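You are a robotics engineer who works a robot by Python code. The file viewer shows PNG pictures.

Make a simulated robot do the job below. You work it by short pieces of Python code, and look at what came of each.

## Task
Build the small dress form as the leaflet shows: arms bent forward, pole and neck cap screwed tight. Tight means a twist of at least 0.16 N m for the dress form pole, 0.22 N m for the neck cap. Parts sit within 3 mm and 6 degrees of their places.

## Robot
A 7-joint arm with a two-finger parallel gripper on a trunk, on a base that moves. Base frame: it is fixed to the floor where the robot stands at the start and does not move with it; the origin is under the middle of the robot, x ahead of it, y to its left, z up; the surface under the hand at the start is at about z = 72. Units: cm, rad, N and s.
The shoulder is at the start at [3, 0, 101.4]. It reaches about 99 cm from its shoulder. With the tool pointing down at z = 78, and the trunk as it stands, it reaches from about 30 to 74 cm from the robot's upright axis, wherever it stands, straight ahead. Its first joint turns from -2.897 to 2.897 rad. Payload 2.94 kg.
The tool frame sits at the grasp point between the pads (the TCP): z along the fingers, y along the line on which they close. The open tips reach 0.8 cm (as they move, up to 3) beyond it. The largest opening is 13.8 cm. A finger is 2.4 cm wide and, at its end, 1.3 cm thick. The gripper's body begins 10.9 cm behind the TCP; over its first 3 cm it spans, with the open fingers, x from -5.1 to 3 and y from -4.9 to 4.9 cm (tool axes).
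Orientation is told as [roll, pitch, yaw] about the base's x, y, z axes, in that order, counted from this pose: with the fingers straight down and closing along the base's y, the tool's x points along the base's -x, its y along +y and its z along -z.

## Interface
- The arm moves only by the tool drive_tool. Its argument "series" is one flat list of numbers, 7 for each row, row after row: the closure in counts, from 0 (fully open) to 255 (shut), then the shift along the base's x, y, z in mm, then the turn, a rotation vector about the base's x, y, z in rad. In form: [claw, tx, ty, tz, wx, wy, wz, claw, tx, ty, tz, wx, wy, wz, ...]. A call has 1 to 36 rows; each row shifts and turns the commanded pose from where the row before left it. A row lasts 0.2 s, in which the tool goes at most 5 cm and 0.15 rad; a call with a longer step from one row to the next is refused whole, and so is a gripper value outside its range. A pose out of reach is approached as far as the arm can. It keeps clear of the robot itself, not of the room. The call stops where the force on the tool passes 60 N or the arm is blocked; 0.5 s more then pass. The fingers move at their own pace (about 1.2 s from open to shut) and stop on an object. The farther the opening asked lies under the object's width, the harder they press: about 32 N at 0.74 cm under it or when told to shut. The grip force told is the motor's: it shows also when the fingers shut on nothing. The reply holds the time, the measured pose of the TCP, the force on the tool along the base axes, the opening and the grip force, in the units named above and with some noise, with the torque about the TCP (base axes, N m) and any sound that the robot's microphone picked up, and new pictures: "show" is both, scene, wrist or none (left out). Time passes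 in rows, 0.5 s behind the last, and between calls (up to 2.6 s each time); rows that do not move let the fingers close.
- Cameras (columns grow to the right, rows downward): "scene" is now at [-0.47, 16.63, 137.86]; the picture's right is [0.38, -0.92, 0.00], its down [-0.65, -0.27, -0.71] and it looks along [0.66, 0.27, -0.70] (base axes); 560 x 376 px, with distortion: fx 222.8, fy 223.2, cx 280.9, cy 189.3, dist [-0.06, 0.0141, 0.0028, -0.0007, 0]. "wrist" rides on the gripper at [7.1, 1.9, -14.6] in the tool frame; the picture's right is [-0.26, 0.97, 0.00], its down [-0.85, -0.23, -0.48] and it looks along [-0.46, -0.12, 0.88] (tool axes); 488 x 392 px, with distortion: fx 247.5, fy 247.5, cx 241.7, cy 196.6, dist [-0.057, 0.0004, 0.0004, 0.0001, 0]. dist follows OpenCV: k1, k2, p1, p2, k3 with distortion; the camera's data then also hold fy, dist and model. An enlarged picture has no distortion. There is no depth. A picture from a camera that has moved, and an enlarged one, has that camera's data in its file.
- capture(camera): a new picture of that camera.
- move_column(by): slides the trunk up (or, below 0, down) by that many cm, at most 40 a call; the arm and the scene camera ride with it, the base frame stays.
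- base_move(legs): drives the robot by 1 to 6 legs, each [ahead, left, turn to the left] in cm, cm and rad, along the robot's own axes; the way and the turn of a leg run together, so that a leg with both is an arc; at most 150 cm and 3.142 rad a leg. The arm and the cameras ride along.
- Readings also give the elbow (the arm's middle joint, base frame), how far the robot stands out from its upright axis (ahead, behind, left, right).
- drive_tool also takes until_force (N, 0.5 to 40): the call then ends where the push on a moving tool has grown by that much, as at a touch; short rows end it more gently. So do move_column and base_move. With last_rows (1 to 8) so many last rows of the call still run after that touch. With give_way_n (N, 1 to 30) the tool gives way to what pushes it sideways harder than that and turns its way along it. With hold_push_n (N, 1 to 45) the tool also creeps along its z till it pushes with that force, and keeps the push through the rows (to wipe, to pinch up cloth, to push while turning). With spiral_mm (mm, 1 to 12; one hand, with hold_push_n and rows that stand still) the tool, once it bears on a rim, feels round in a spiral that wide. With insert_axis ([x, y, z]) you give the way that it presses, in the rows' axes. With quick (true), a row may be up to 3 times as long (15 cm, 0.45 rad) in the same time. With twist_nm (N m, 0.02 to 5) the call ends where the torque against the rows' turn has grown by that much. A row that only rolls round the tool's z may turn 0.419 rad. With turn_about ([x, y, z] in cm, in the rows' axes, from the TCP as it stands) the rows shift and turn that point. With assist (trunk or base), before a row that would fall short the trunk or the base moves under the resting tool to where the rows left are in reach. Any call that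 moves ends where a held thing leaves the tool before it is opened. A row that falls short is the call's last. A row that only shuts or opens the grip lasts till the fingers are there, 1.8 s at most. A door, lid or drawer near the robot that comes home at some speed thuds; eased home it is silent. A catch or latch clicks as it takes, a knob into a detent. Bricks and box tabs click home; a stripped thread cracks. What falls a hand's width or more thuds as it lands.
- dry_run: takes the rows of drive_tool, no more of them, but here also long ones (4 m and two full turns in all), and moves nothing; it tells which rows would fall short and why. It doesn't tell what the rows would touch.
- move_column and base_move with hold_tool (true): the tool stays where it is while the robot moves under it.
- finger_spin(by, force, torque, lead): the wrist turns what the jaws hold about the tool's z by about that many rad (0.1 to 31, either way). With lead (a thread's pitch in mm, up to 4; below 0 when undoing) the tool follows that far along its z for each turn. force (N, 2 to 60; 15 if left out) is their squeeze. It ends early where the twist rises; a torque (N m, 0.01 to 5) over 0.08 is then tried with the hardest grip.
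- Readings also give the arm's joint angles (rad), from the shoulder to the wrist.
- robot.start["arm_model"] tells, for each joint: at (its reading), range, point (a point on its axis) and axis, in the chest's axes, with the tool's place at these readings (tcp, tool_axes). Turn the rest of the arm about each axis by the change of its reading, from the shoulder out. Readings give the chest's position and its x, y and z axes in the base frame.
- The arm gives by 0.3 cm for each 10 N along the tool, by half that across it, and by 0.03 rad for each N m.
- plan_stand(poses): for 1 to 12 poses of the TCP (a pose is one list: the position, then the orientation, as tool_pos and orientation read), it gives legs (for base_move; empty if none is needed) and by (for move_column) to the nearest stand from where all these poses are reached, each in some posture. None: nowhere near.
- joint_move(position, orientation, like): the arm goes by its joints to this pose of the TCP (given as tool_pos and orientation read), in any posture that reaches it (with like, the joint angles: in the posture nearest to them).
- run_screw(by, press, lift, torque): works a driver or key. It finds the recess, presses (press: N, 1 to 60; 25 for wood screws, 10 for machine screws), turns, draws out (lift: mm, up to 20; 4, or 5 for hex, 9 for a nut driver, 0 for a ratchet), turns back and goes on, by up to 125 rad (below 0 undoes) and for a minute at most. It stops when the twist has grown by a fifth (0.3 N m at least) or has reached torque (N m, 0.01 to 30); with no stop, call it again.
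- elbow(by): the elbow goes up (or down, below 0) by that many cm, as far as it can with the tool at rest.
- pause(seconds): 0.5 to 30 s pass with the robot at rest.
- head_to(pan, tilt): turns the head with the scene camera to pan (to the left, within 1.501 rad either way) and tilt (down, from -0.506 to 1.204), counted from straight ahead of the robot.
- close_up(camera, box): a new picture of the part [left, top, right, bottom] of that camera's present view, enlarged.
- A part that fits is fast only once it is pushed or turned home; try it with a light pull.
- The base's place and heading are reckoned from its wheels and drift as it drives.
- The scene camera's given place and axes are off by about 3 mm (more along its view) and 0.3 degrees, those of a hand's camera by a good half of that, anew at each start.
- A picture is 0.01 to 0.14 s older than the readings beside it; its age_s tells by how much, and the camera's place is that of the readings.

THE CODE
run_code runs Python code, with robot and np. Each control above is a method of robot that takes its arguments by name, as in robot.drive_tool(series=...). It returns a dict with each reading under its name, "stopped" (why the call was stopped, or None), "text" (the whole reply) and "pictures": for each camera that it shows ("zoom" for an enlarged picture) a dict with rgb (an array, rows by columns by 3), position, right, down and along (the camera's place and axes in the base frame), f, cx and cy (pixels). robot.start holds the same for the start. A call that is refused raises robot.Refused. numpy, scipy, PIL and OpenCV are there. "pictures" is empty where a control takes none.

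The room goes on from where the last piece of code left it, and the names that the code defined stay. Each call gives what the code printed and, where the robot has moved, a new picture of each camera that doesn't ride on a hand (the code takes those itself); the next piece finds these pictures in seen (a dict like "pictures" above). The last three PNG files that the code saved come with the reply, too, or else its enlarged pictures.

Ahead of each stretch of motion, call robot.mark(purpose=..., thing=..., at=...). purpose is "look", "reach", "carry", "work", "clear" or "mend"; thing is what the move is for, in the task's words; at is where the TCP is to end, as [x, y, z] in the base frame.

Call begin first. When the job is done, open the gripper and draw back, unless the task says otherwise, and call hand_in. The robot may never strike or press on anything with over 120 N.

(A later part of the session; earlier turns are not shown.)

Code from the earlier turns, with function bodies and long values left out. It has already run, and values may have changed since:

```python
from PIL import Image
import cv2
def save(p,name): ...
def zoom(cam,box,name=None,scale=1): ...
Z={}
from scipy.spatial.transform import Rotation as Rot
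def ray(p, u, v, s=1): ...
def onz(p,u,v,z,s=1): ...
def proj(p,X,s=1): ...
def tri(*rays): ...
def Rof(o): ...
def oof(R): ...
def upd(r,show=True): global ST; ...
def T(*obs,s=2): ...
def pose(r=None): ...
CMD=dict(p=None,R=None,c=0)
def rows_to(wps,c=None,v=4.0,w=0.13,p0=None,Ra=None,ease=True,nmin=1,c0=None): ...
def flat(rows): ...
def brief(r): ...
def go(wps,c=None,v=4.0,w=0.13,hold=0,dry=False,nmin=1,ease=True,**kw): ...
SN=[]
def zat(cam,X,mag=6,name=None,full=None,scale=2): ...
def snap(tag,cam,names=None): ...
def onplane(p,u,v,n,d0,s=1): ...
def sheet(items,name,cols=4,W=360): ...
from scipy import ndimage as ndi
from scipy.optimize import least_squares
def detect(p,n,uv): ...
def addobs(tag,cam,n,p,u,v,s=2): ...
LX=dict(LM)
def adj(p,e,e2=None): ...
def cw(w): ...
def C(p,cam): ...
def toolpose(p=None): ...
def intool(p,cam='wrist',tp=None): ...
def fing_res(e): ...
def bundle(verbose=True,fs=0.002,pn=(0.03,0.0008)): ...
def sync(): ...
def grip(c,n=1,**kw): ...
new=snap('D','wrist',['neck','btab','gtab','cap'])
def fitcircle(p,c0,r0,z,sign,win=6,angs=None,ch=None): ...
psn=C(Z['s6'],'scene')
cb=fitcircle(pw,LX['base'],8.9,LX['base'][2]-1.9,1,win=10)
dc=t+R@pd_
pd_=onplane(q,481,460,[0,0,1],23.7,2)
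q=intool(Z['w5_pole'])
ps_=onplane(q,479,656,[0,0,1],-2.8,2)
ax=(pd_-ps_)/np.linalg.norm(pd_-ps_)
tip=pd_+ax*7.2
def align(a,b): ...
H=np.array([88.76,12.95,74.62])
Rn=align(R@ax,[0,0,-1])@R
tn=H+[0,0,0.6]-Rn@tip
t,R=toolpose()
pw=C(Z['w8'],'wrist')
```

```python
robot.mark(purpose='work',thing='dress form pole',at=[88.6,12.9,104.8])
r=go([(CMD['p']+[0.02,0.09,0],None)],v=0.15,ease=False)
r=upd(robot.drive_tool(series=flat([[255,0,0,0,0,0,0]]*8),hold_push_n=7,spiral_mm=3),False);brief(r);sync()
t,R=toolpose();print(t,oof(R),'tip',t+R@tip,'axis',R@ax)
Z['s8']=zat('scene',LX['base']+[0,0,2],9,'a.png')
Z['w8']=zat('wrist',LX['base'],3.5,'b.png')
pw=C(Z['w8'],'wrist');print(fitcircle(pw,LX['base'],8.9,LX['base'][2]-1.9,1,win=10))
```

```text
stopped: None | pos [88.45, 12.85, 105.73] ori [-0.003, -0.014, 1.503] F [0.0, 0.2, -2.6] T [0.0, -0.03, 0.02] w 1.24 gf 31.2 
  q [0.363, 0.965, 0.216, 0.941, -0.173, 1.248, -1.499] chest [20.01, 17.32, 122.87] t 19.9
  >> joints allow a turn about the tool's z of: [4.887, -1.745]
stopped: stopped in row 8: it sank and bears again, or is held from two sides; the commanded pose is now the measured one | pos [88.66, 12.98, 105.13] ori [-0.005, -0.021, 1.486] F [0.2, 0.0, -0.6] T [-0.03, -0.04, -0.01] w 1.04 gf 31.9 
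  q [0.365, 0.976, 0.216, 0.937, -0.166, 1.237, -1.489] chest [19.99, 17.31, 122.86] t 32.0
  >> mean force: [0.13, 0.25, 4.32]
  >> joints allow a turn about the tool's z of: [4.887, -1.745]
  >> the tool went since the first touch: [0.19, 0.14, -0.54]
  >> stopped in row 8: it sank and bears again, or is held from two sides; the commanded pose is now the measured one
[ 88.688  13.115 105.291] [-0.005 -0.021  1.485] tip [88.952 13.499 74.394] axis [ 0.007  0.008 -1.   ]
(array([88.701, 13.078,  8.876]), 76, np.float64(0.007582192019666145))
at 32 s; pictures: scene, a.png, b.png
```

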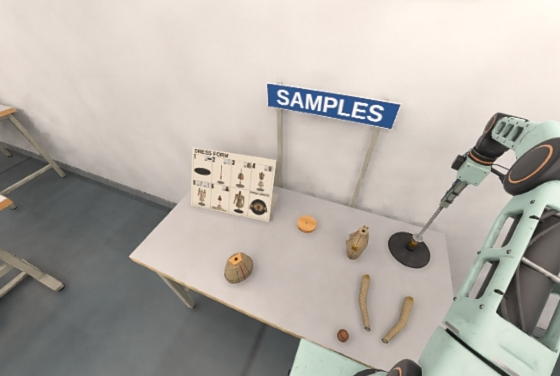

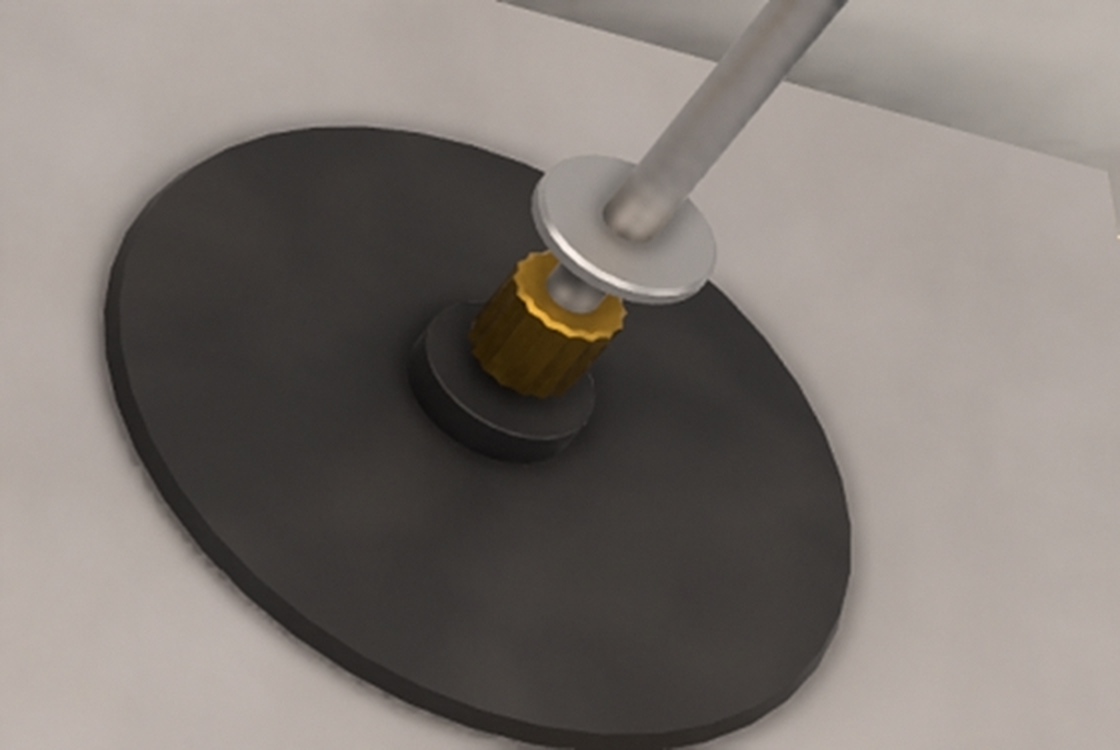

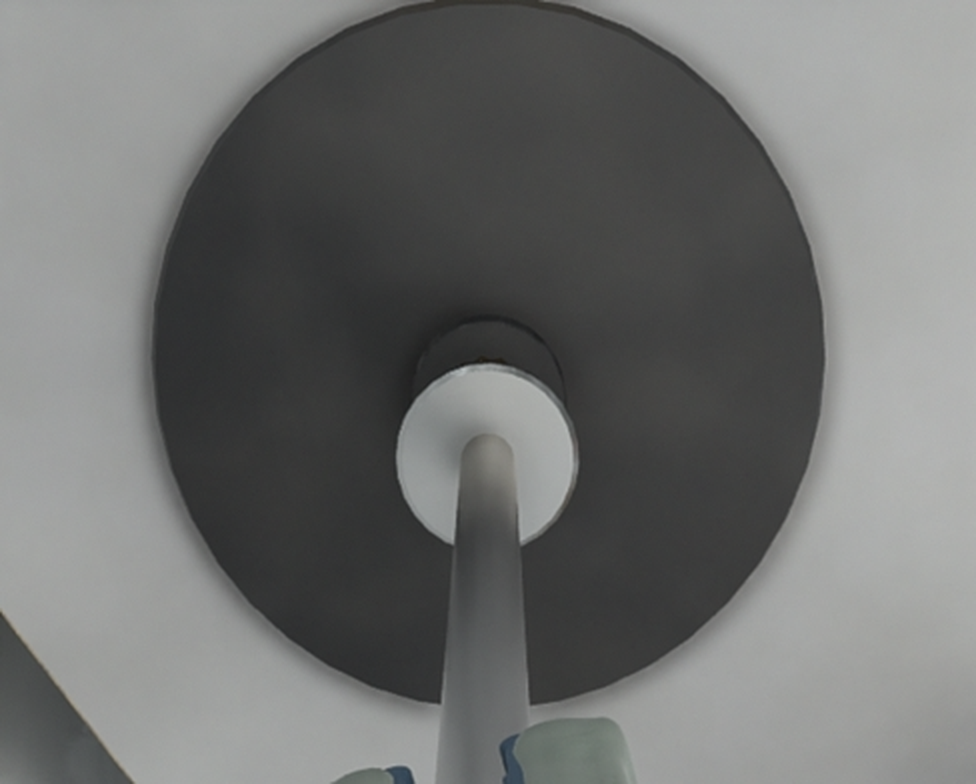

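```python
dz=t[2]-23.7
print('disc',onz(pw,486,459,dz,2),'scene',onz(C(Z['s8'],'scene'),627,226,dz,2))
print(tri(ray(pw,486,459,2),ray(C(Z['s8'],'scene'),627,226,2)))
Z['w9']=zat('wrist',t+[0,0,-5],2.5,'b.png')
im=cv2.resize(Z['s8']['rgb'],None,fx=2,fy=2,interpolation=cv2.INTER_CUBIC)
def circ(im,p,c,r,col=(0,255,0),s=2):
    a=np.linspace(0,2*np.pi,60);uv=proj(p,np.c_[c[0]+r*np.cos(a),c[1]+r*np.sin(a),np.full(60,c[2])],s)
    cv2.polylines(im,[np.round(uv*16).astype(np.int32)],True,col,1,cv2.LINE_AA,4)
ps=C(Z['s8'],'scene');Hs=np.array([88.84,13.017,74.624])
circ(im,ps,Hs,0.5);circ(im,ps,Hs+[0,0,0.7],1.25);circ(im,ps,Hs+[0,0,6.85],1.9)
Image.fromarray(im).save('a.png')
```

```text
disc [88.75  13.148 81.591] scene [88.529 13.084 81.591]
(array([88.724, 13.106, 81.435]), [0.078, 0.078])
at 32 s; pictures: b.png, a.png
```

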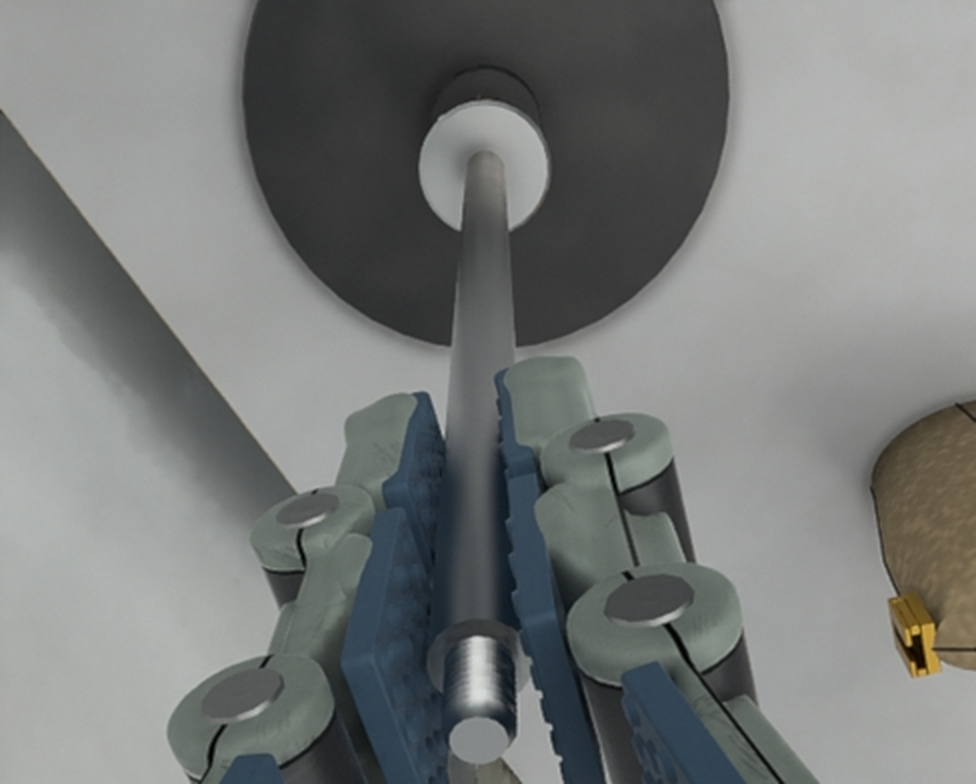

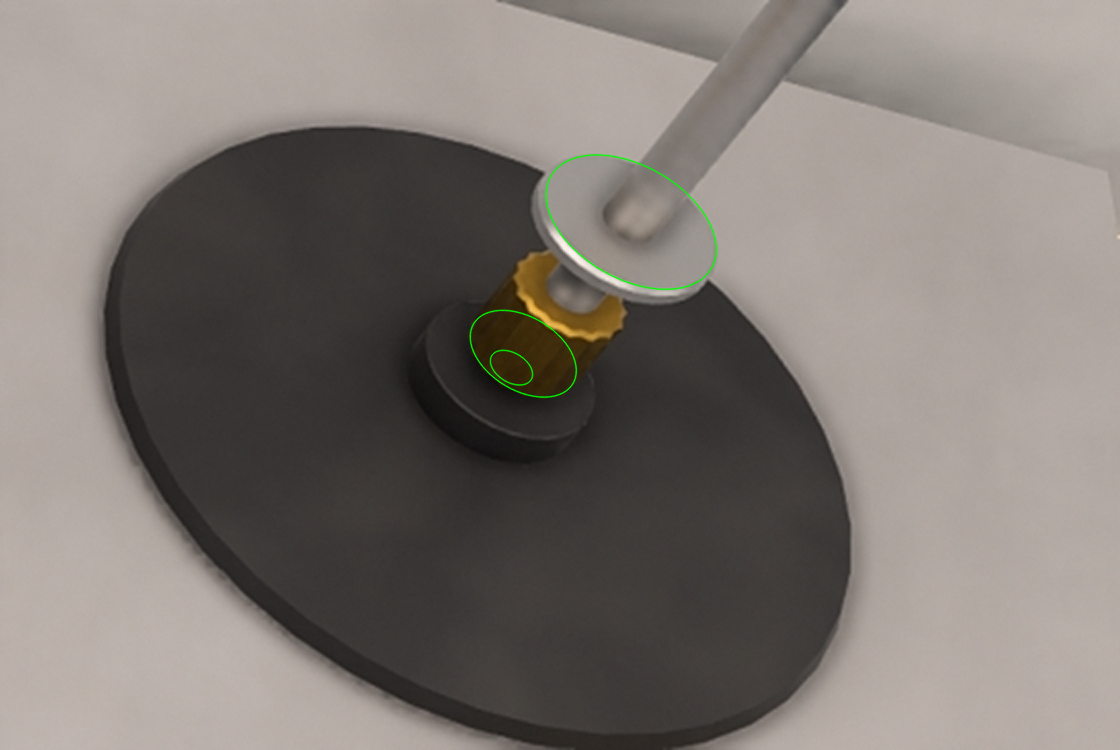

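```python
q=intool(Z['w9']);ps2=onplane(q,481,667,[0,0,1],-2.85,2);pd2=onplane(q,484,170,[0,0,1],23.7,2);print(ps2,pd2)
a0=ps2+(pd2-ps2)*(2.85/26.55);piv=R@a0;print(piv,t+piv)
rows=[[255,0,-0.5 if i<3 else 0,0,0,0,-0.145] for i in range(30)]
robot.mark(purpose='work',thing='dress form pole',at=[88.7,13.1,104.8])
r=upd(robot.drive_tool(series=flat(rows),hold_push_n=5,twist_nm=0.2,turn_about=list(piv)),False);brief(r);sync()
t,R=toolpose();print(t,oof(R))
Z['s8']=zat('scene',LX['base']+[0,0,2],9,'a.png')
Z['w9']=zat('wrist',t+[0,0,-5],2.5,'b.png')
```

```text
[-0.226 -0.044 -2.85 ] [ 0.437  0.049 23.7  ]
[0.047 0.151 0.003] [ 88.736  13.267 105.294]
stopped: None | pos [88.77, 13.08, 105.05] ori [-0.004, -0.023, -2.871] F [-3.7, 0.8, 3.5] T [0.06, 0.12, 0.01] w 1.04 gf 31.9 
  q [0.026, 1.068, -0.581, 0.86, 0.51, 1.349, 2.587] chest [19.89, 17.28, 123.02] t 38.4
  >> joints allow a turn about the tool's z of: [0.524, -5.934]
[ 88.786  13.242 105.101] [-0.003 -0.023 -2.869]
at 38 s; pictures: scene, a.png, b.png
```

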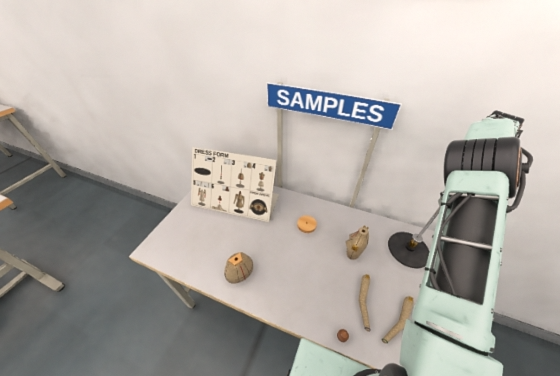

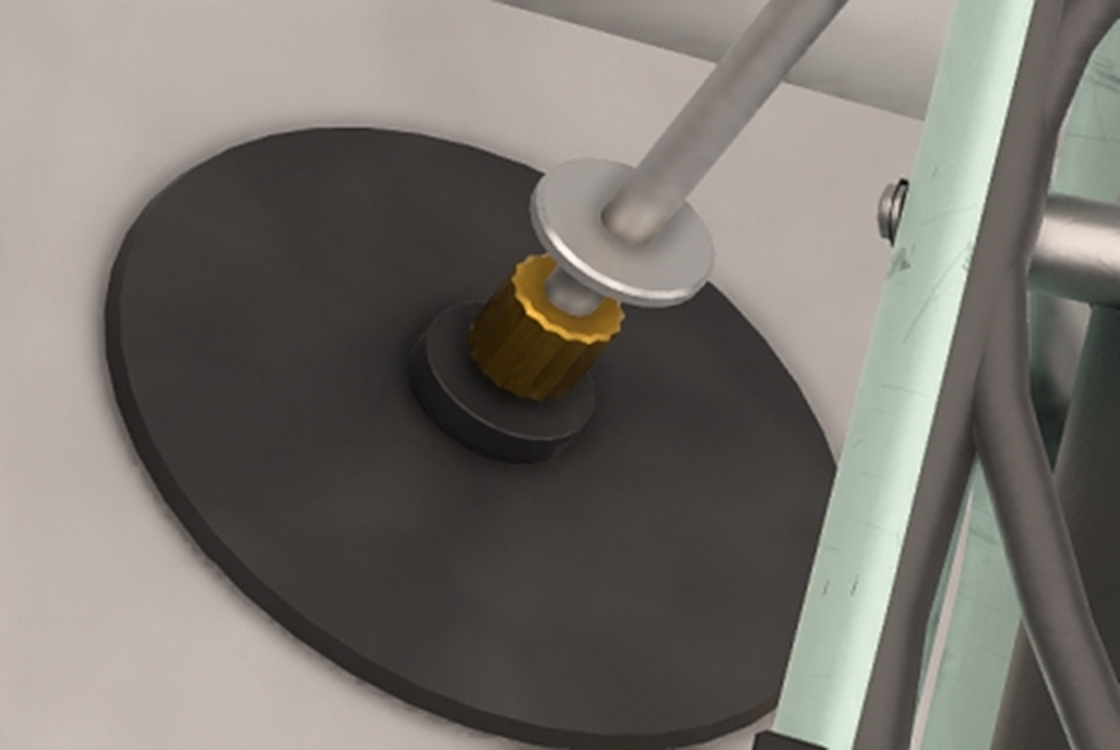

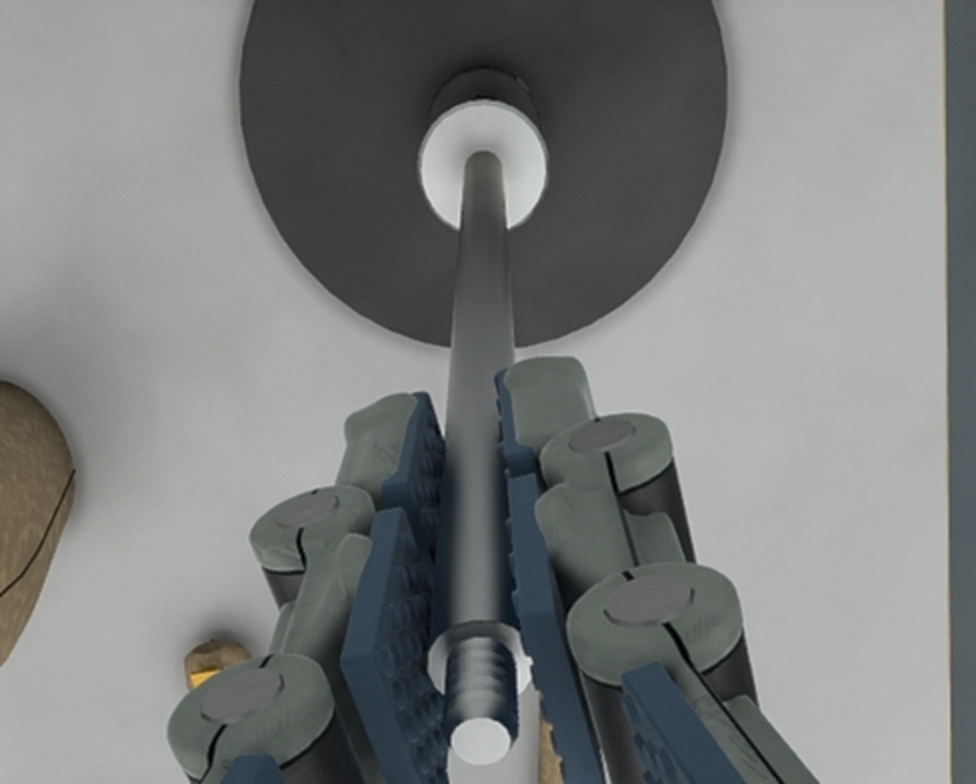

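```python
r=grip(cw(2.6))
Z['w10']=zat('wrist',t+[0,0,-5],2.5,'b.png')
pw=C(Z['w10'],'wrist');print(fitcircle(pw,LX['base'],8.9,LX['base'][2]-1.9,1,win=10))
t,R=toolpose();print(t,oof(R))
```

```text
stopped: None | pos [88.75, 13.08, 105.06] ori [-0.004, -0.023, -2.873] F [-0.9, -1.0, 0.6] T [-0.01, 0.0, 0.01] w 2.59 gf 0.2 
  q [0.024, 1.065, -0.583, 0.867, 0.51, 1.346, 2.587] chest [19.94, 17.19, 123.02] t 40.0
  >> mean force: [-0.09, 0.19, -0.4]
  >> joints allow a turn about the tool's z of: [0.524, -6.109]
(array([88.809, 13.261,  8.859]), 53, np.float64(0.0072751908458545955))
[ 88.767  13.244 105.11 ] [-0.002 -0.023 -2.871]
at 40 s; pictures: scene, b.png
```

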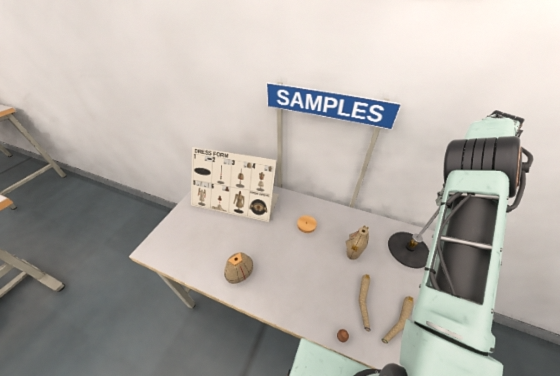

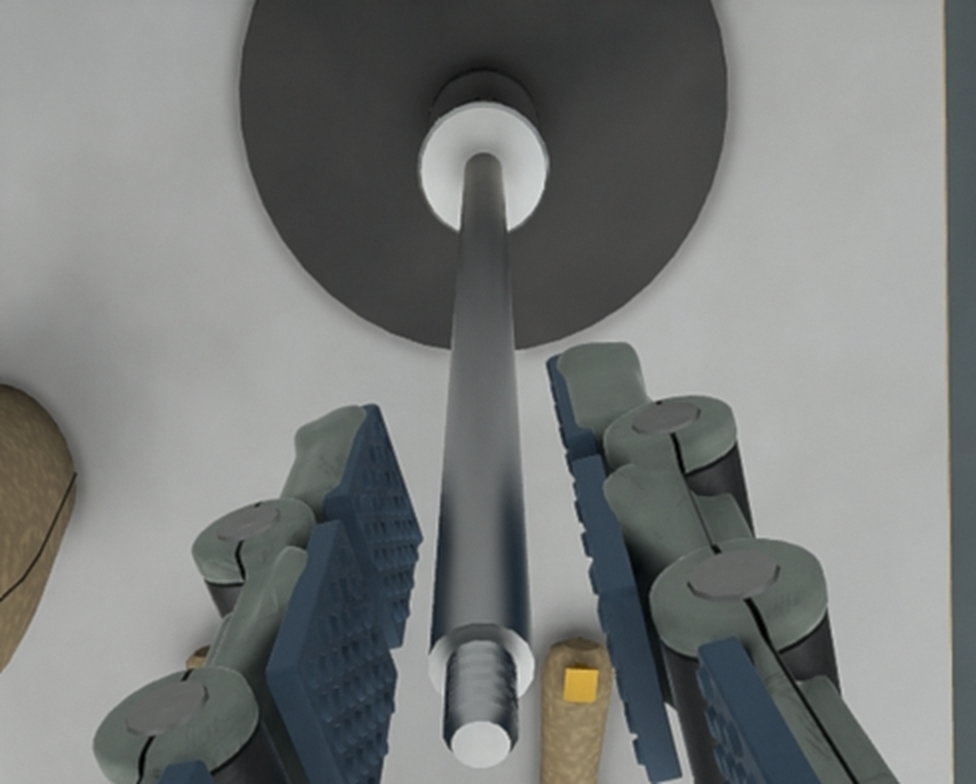

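```python
pa=onz(pw,481,671,t[2]+2.85,2);print(pa)
sync()
A=np.array([pa[0]+0.03,pa[1]-0.03,105.1])
rows,_,_=rows_to([(A,Rof([0,0,-2.74]))],c=cw(2.6),w=0.14,ease=False)
rows+=[[cw(2.6),0,0,0,0,0,0.4]]*10
robot.mark(purpose='work',thing='dress form pole',at=list(A))
try:
    r=upd(robot.drive_tool(series=flat(rows)),False);brief(r);sync()
except robot.Refused as e: print(e)
t,R=toolpose();print(t,oof(R))
Z['w11']=zat('wrist',t+[0,0,-5],2.5,'b.png')
pw=C(Z['w11'],'wrist');print(fitcircle(pw,LX['base'],8.9,LX['base'][2]-1.9,1,win=10))
```

```text
[ 88.58   13.239 107.96 ]
stopped: None | pos [88.87, 12.95, 104.94] ori [0.0, 0.0, 1.268] F [-0.4, -0.4, -0.1] T [0.04, 0.0, 0.0] w 2.59 gf 0.1 
  q [0.342, 0.984, 0.187, 0.922, -0.162, 1.244, -1.271] chest [19.94, 17.2, 123.02] t 42.7
  >> joints allow a turn about the tool's z of: [4.712, -1.92]
[ 88.782  12.996 104.951] [-0.001 -0.001  1.268]
(array([88.713, 12.984,  8.847]), 54, np.float64(0.011103603821735142))
at 43 s; pictures: scene, b.png
```

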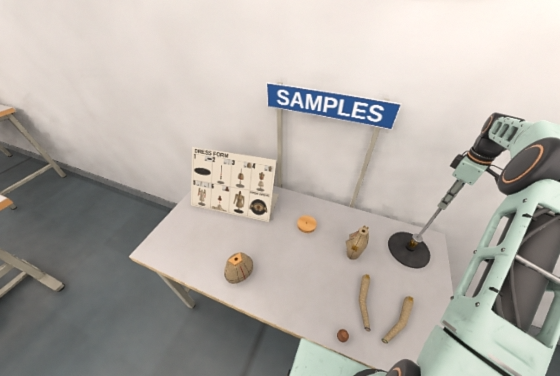

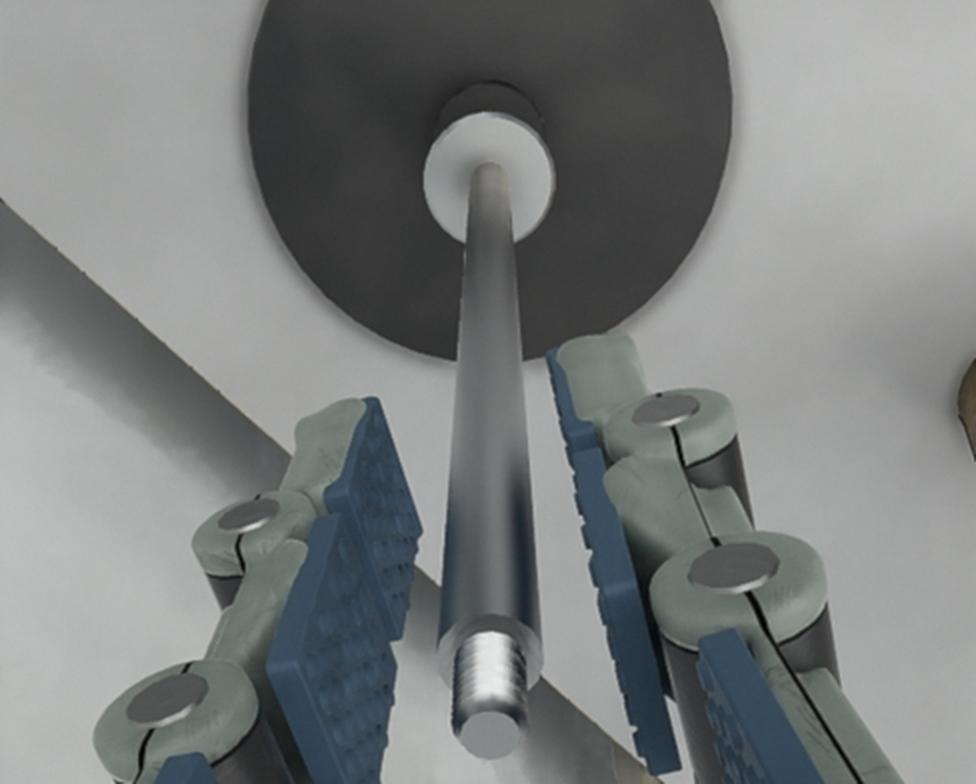

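```python
X,e=tri(ray(C(Z['w10'],'wrist'),481,671,2),ray(pw,490,664,2));print(X,e,R.T@(X-t))
r=go([([X[0]+0.03,X[1],t[2]],None)],c=cw(2.0))
r=upd(robot.finger_spin(by=24,force=25,torque=0.24,lead=2),False);brief(r);sync()
t,R=toolpose();print(t,oof(R))
Z['s9']=zat('scene',LX['base']+[0,0,2],9,'a.png')
Z['w12']=zat('wrist',t+[0,0,-5],2.5,'b.png')
```

```text
[ 88.697  13.187 108.073] [0.061, 0.061] [-0.161  0.133 -3.122]
stopped: None | pos [88.63, 13.16, 104.87] ori [0.0, 0.0, 1.27] F [0.0, 0.5, -0.4] T [0.0, 0.01, -0.05] w 1.97 gf 0.1 
  q [0.34, 0.979, 0.185, 0.932, -0.161, 1.241, -1.267] chest [19.95, 17.19, 123.02] t 43.3
  >> joints allow a turn about the tool's z of: [4.712, -1.92]
stopped: the twist at the wrist rose to the torque asked for | pos [88.66, 13.02, 104.44] ori [-0.001, 0.0, 0.499] F [-0.2, -0.4, -0.1] T [-0.01, 0.0, 0.0] w 1.76 gf 0.1 
  q [0.302, 0.984, 0.099, 0.93, -0.087, 1.232, -0.532] chest [19.94, 17.19, 123.02] t 90.8
  >> mean force: [-0.11, 0.2, -0.25]
  >> fingers rolled: 20.612
  >> strokes: 9
[ 88.656  13.166 104.379] [0.002 0.001 0.499]
at 91 s; pictures: scene, a.png, b.png
```

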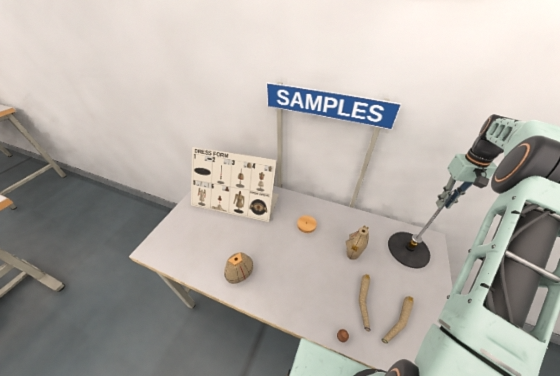

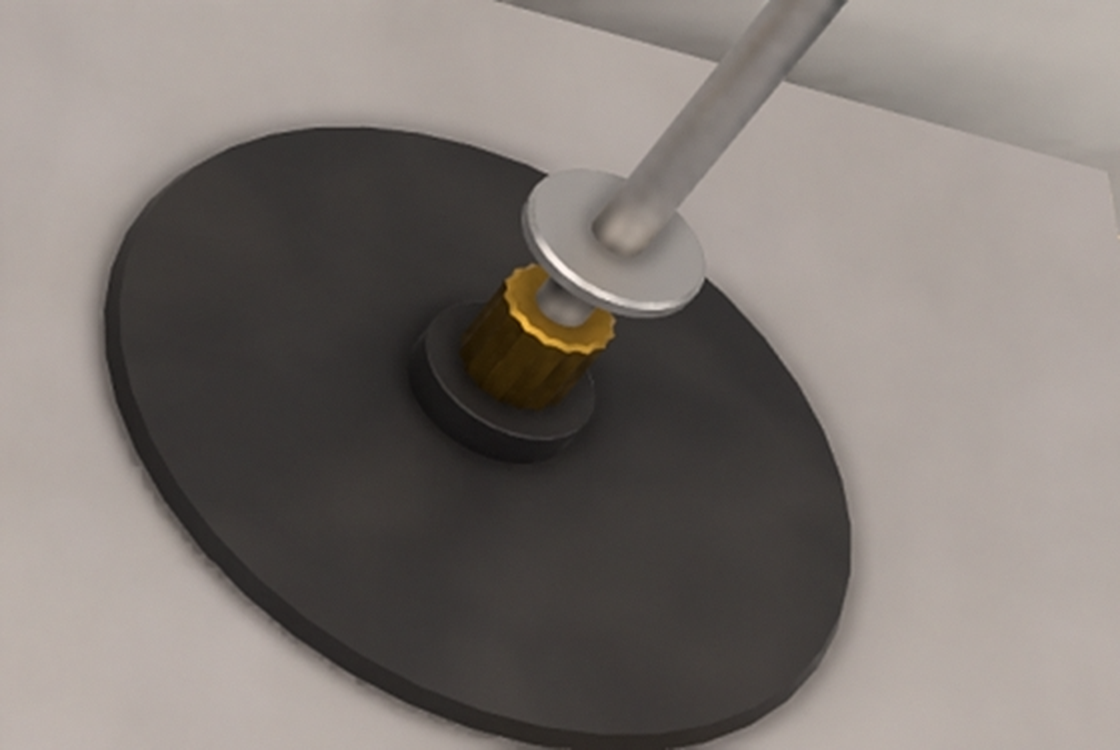

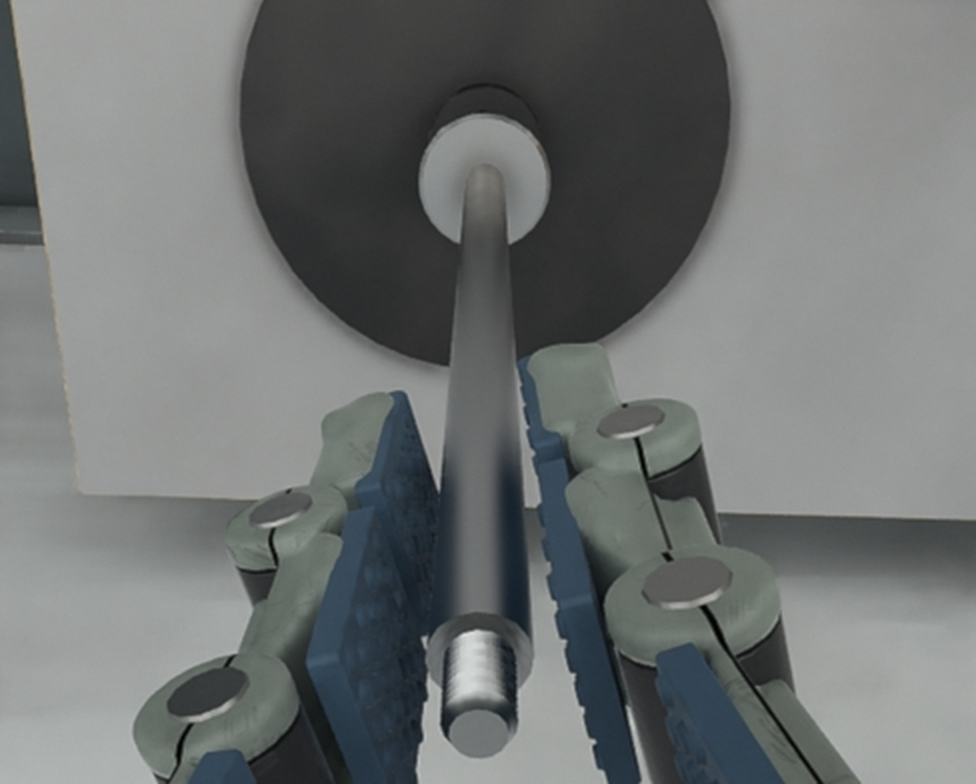

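```python
pw=C(Z['w12'],'wrist');cb=fitcircle(pw,LX['base'],8.9,LX['base'][2]-1.9,1,win=10);print(cb)
vert=np.array([0,0,1.])
for n,uv in dict(sh=(479,661),top=(478,733),disc=(485,183)).items(): print(n,tri(ray(pw,*uv,2),(np.r_[cb[0][:2],0],vert)))
print('disc scene',tri(ray(C(Z['s9'],'scene'),617,239,2),(Hs,vert)))
EB=np.array([0.238,0.144,-0.004])
def pre(p,cam):
    p=C(p,cam);q=dict(p);Rz=Rot.from_rotvec([0,0,-EB[2]]).as_matrix()
    q['position']=Rz@(p['position']-[10+EB[0],8+EB[1],0])+[10,8,0]
    for k in('right','down','along'): q[k]=Rz@p[k]
    return q
def TP(*obs): return tri(*[ray(pre(Z[k],'scene' if k[0]=='s' else 'wrist'),u,v,2) for k,u,v in obs])
HP={}
for n,a_,b_ in [('hole',(466,203),(691,437)),('k1',(337,236),(836,286)),('k2',(528,127),(690,592)),('k3',(566,210),(545,518)),('k4',(454,277),(632,335)),('redtop',(544,289),(503,421)),('redbot',(668,582),(125,406)),('x1',(552,546),(279,289)),('x2',(709,446),(186,525)),('sidetop',(327,317),(767,190)),('sidetop2',(622,149),(546,661)),('sidex',(343,556),(478,101)),('b1',(586,625),(182,295)),('b2',(736,527),(99,516)),('mid1',(521,458),(366,296)),('mid2',(677,378),(272,526))]:
    HP[n]=TP(('s_hips',*a_),('w1_hips',*b_))[0];print(n,HP[n])
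for a_,b_ in [('k1','k2'),('x1','x2'),('sidetop','sidetop2'),('b1','b2')]:
    d=HP[b_]-HP[a_];print(a_,np.arctan2(d[1],d[0]),np.linalg.norm(d))
def show(p,name,s=2): Image.fromarray(p['rgb']).resize((p['rgb'].shape[1]*s,p['rgb'].shape[0]*s),Image.LANCZOS).save(name)
g=lambda tag,cam,n:[s for s in SN if (s['tag'],s['cam'],s['n'])==(tag,cam,n)][0]['p']
Z['w12_chest']=zat('wrist',[74.3,33.4,81],3,'a.png')
Z['s12_chest']=zat('scene',[74.3,33.4,81],8,'b.png')
show(g('A','wrist','neck'),'c.png')
```

```text
(array([88.561, 13.11 ,  8.846]), 55, np.float64(0.010739835610586113))
sh (array([ 88.557,  13.124, 107.734]), [0.015, 0.015])
top (array([ 88.557,  13.124, 109.033]), [0.015, 0.015])
disc (array([88.557, 13.125, 81.542]), [0.016, 0.016])
disc scene (array([88.838, 13.008, 80.711]), [0.009, 0.009])
hole [40.228 68.853 83.176]
k1 [38.288 71.212 82.913]
k2 [43.19  69.418 83.011]
k3 [41.023 66.506 83.088]
k4 [38.139 67.582 83.051]
redtop [39.232 66.093 82.221]
redbot [38.935 65.251 72.109]
x1 [36.88  66.332 75.247]
x2 [41.171 64.721 75.323]
sidetop [36.409 70.174 82.307]
sidetop2 [44.055 67.487 82.233]
sidex [34.215 69.918 75.89 ]
b1 [36.939 66.339 72.086]
b2 [41.182 64.769 72.14 ]
mid1 [36.926 66.054 78.492]
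mid2 [41.072 64.882 77.868]
k1 -0.3509523812381868 5.2208173070857145
x1 -0.359096032170809 4.584041563071687
sidetop -0.33791335348076224 8.104930420471218
b1 -0.35437276676968527 4.523784777858463
at 91 s; pictures: a.png, b.png, c.png
```

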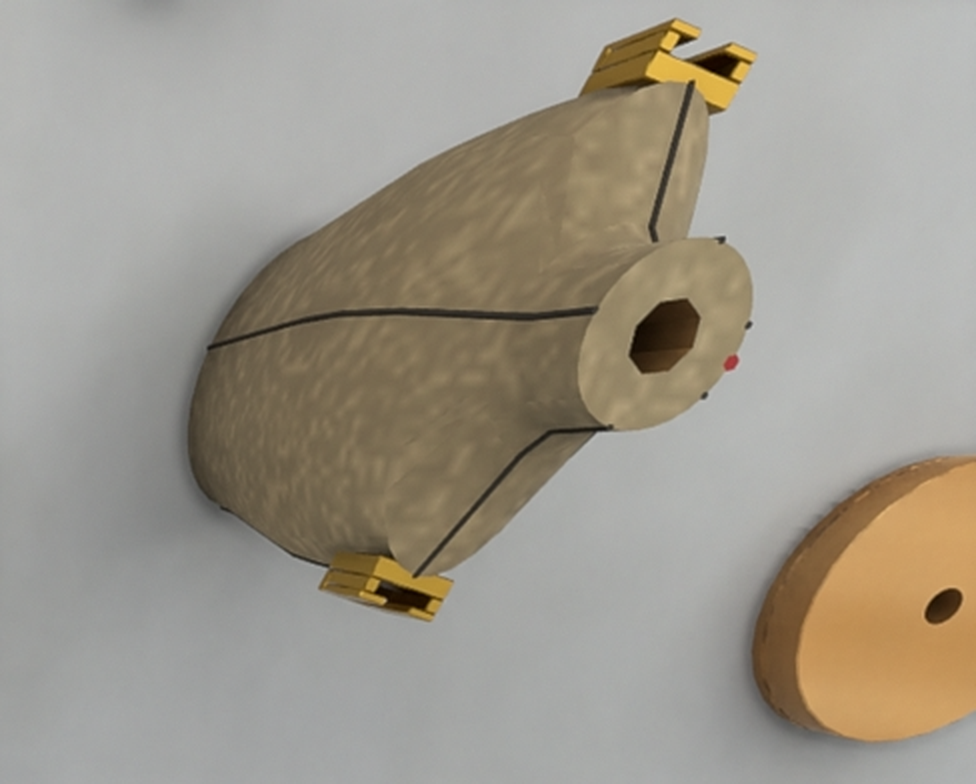

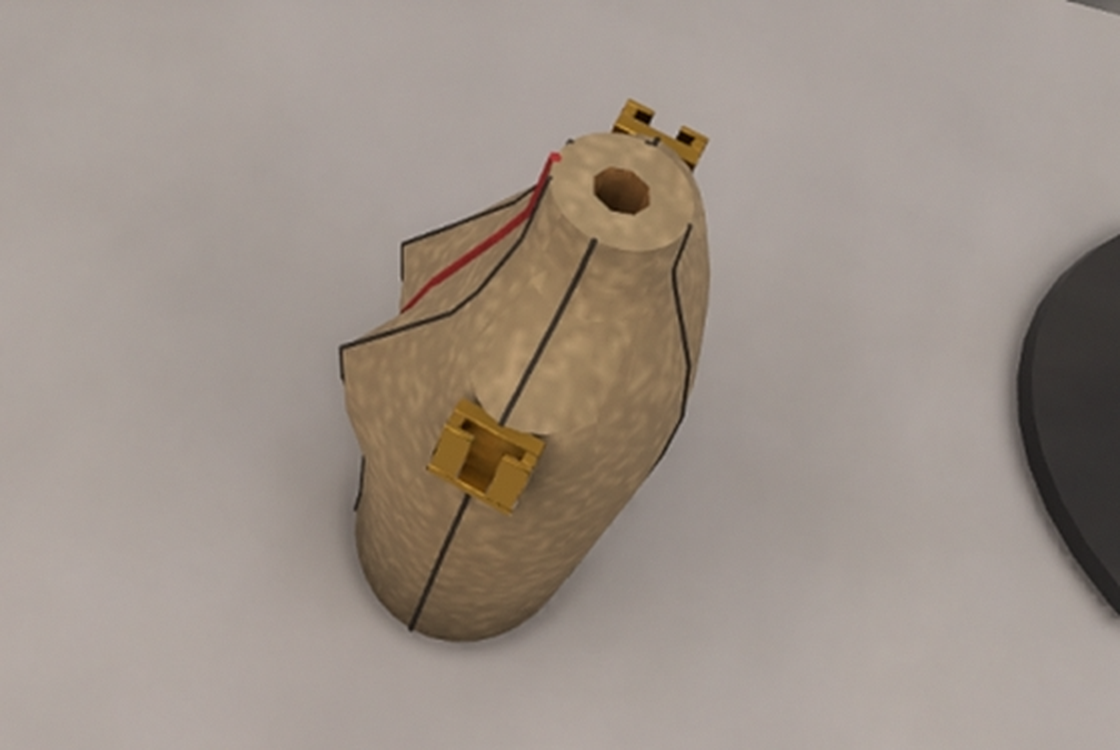

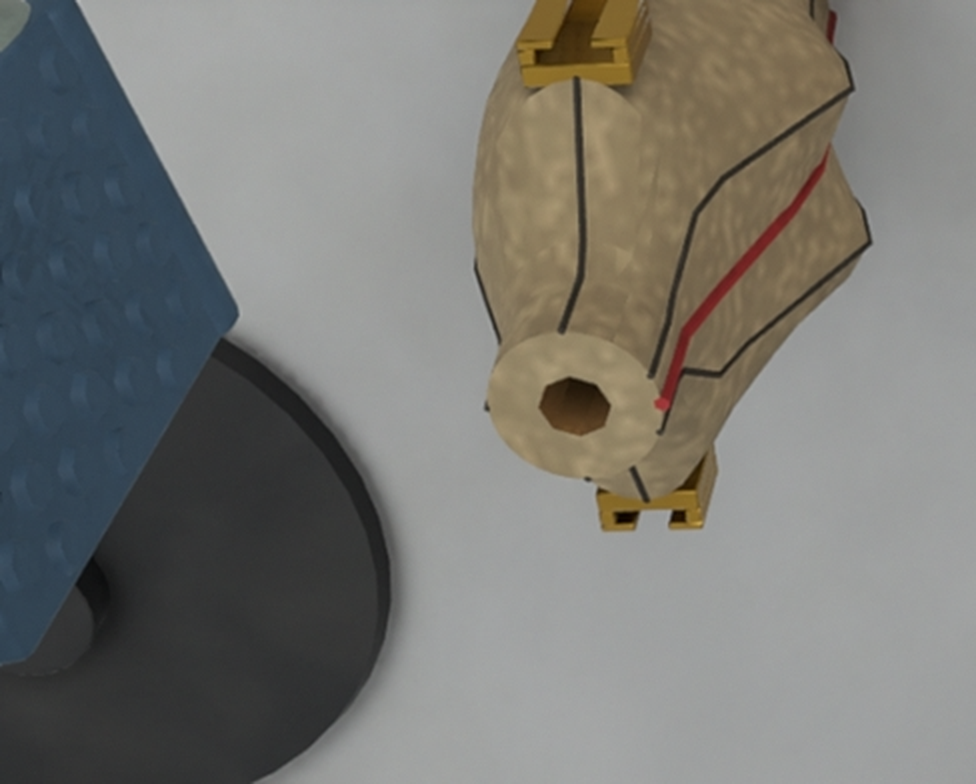

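```python
pa_,pb_,pc_=C(Z['w12_chest'],'wrist'),C(Z['s12_chest'],'scene'),C(g('A','wrist','neck'),'wrist')
CH={}
for n,a_,b_,c_ in [('hole',(665,336),(622,190),(574,405)),('nsh',(692,83),(501,423),(576,77)),('fsh',(415,576),None,(647,500)),('nneck',(655,240),(595,240),(562,331)),('nneckb',(653,227),None,(581,277)),('fneckb',(549,433),None,None),('red',(731,362),(555,157),(662,404)),('backtop',(596,311),(690,226),(486,407)),
  ('bustn',None,(341,348),(852,89)),('bustf',None,(402,243),(870,241)),('n_in_back',(645,77),(544,438),(525,85)),('n_in_front',(727,108),(463,402),(632,83)),('n_out_back',(675,19),(533,462),(519,42)),('n_out_front',(757,54),(447,423),(630,42)),('f_out_back',(353,594),(708,138),(603,530)),('f_out_front',(431,621),(631,99),(704,527)),('botside',None,(411,630),None),('botback',(208,348),None,None)]:
    rs=[ray(p,*uv,2) for p,uv in((pa_,a_),(pb_,b_),(pc_,c_)) if uv]
    if len(rs)>1: CH[n],e=tri(*rs);print(n,CH[n],e)
print(onz(pb_,411,630,72,2),onz(pa_,208,348,72,2))
for uv in [(340,314),(400,311),(530,317),(596,311)]: print('back',onplane(pa_,*uv,[1,0,0],74.25,2))
for a_,b_ in [('nsh','fsh'),('bustn','bustf'),('n_out_back','f_out_back'),('n_out_front','f_out_front')]:
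    d=CH[b_]-CH[a_];print(a_,np.arctan2(d[1],d[0]),np.linalg.norm(d))
AR={}
for n,a_,b_ in [('bend',(454,546),(372,124)),('gend',(636,615),(163,160)),('belb',(374,318),(618,326)),('gelb',(812,440),(147,436)),('bt1',(388,77),(766,600)),('bt2',(428,81),(725,614)),('gt1',(853,196),(256,712)),('gt2',(895,206),(214,719))]:
    AR[n],e=TP(('s_arms',*a_),('w_arms',*b_));print(n,AR[n],e)
show(g('D','wrist','gtab'),'a.png',3);show(g('D','wrist','btab'),'b.png',3);show(g('C','wrist','btab'),'c.png',3)
```

```text
hole [74.233 33.491 87.802] [0.016, 0.051, 0.042]
nsh [69.039 33.752 84.006] [0.023, 0.047, 0.038]
fsh [79.432 33.283 83.981] [0.013, 0.013]
nneck [72.829 33.261 87.022] [0.51, 0.332, 0.182]
nneckb [72.242 33.485 85.954] [0.239, 0.239]
red [74.325 35.196 87.777] [0.015, 0.047, 0.046]
backtop [74.157 31.776 87.784] [0.045, 0.06, 0.032]
bustn [72.653 38.079 78.662] [0.0, 0.0]
bustf [76.549 37.916 78.797] [0.032, 0.032]
n_in_back [69.181 32.708 83.992] [0.008, 0.058, 0.062]
n_in_front [69.224 34.792 83.942] [0.054, 0.113, 0.066]
n_out_back [68.233 32.731 84.067] [0.053, 0.154, 0.141]
n_out_front [68.318 34.884 83.977] [0.054, 0.076, 0.1]
f_out_back [80.238 32.087 83.845] [0.087, 0.042, 0.068]
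f_out_front [80.318 34.279 83.927] [0.028, 0.105, 0.088]
[70.045 33.595 72.   ] [74.137 30.605 72.   ]
back [74.25  29.564 81.688]
back [74.25  29.988 83.626]
back [74.25  31.437 86.31 ]
back [74.25  31.607 88.118]
nsh -0.045047174692782174 10.40285599507718
bustn -0.04173691721819806 3.902293506773602
n_out_back -0.05361087810955026 12.023830151295101
n_out_front -0.050314645981041684 12.015316159834441
bend [47.822 18.656 72.737] [0.042, 0.042]
gend [47.331 12.818 72.913] [0.051, 0.051]
belb [56.356 23.578 72.402] [0.038, 0.038]
gelb [56.513  8.813 72.659] [0.106, 0.106]
bt1 [65.527 25.904 75.018] [0.0, 0.0]
bt2 [66.186 24.548 74.675] [0.047, 0.047]
gt1 [66.058  9.354 74.981] [0.018, 0.018]
gt2 [66.049  7.95  75.001] [0.026, 0.026]
at 91 s; pictures: a.png, b.png, c.png
```

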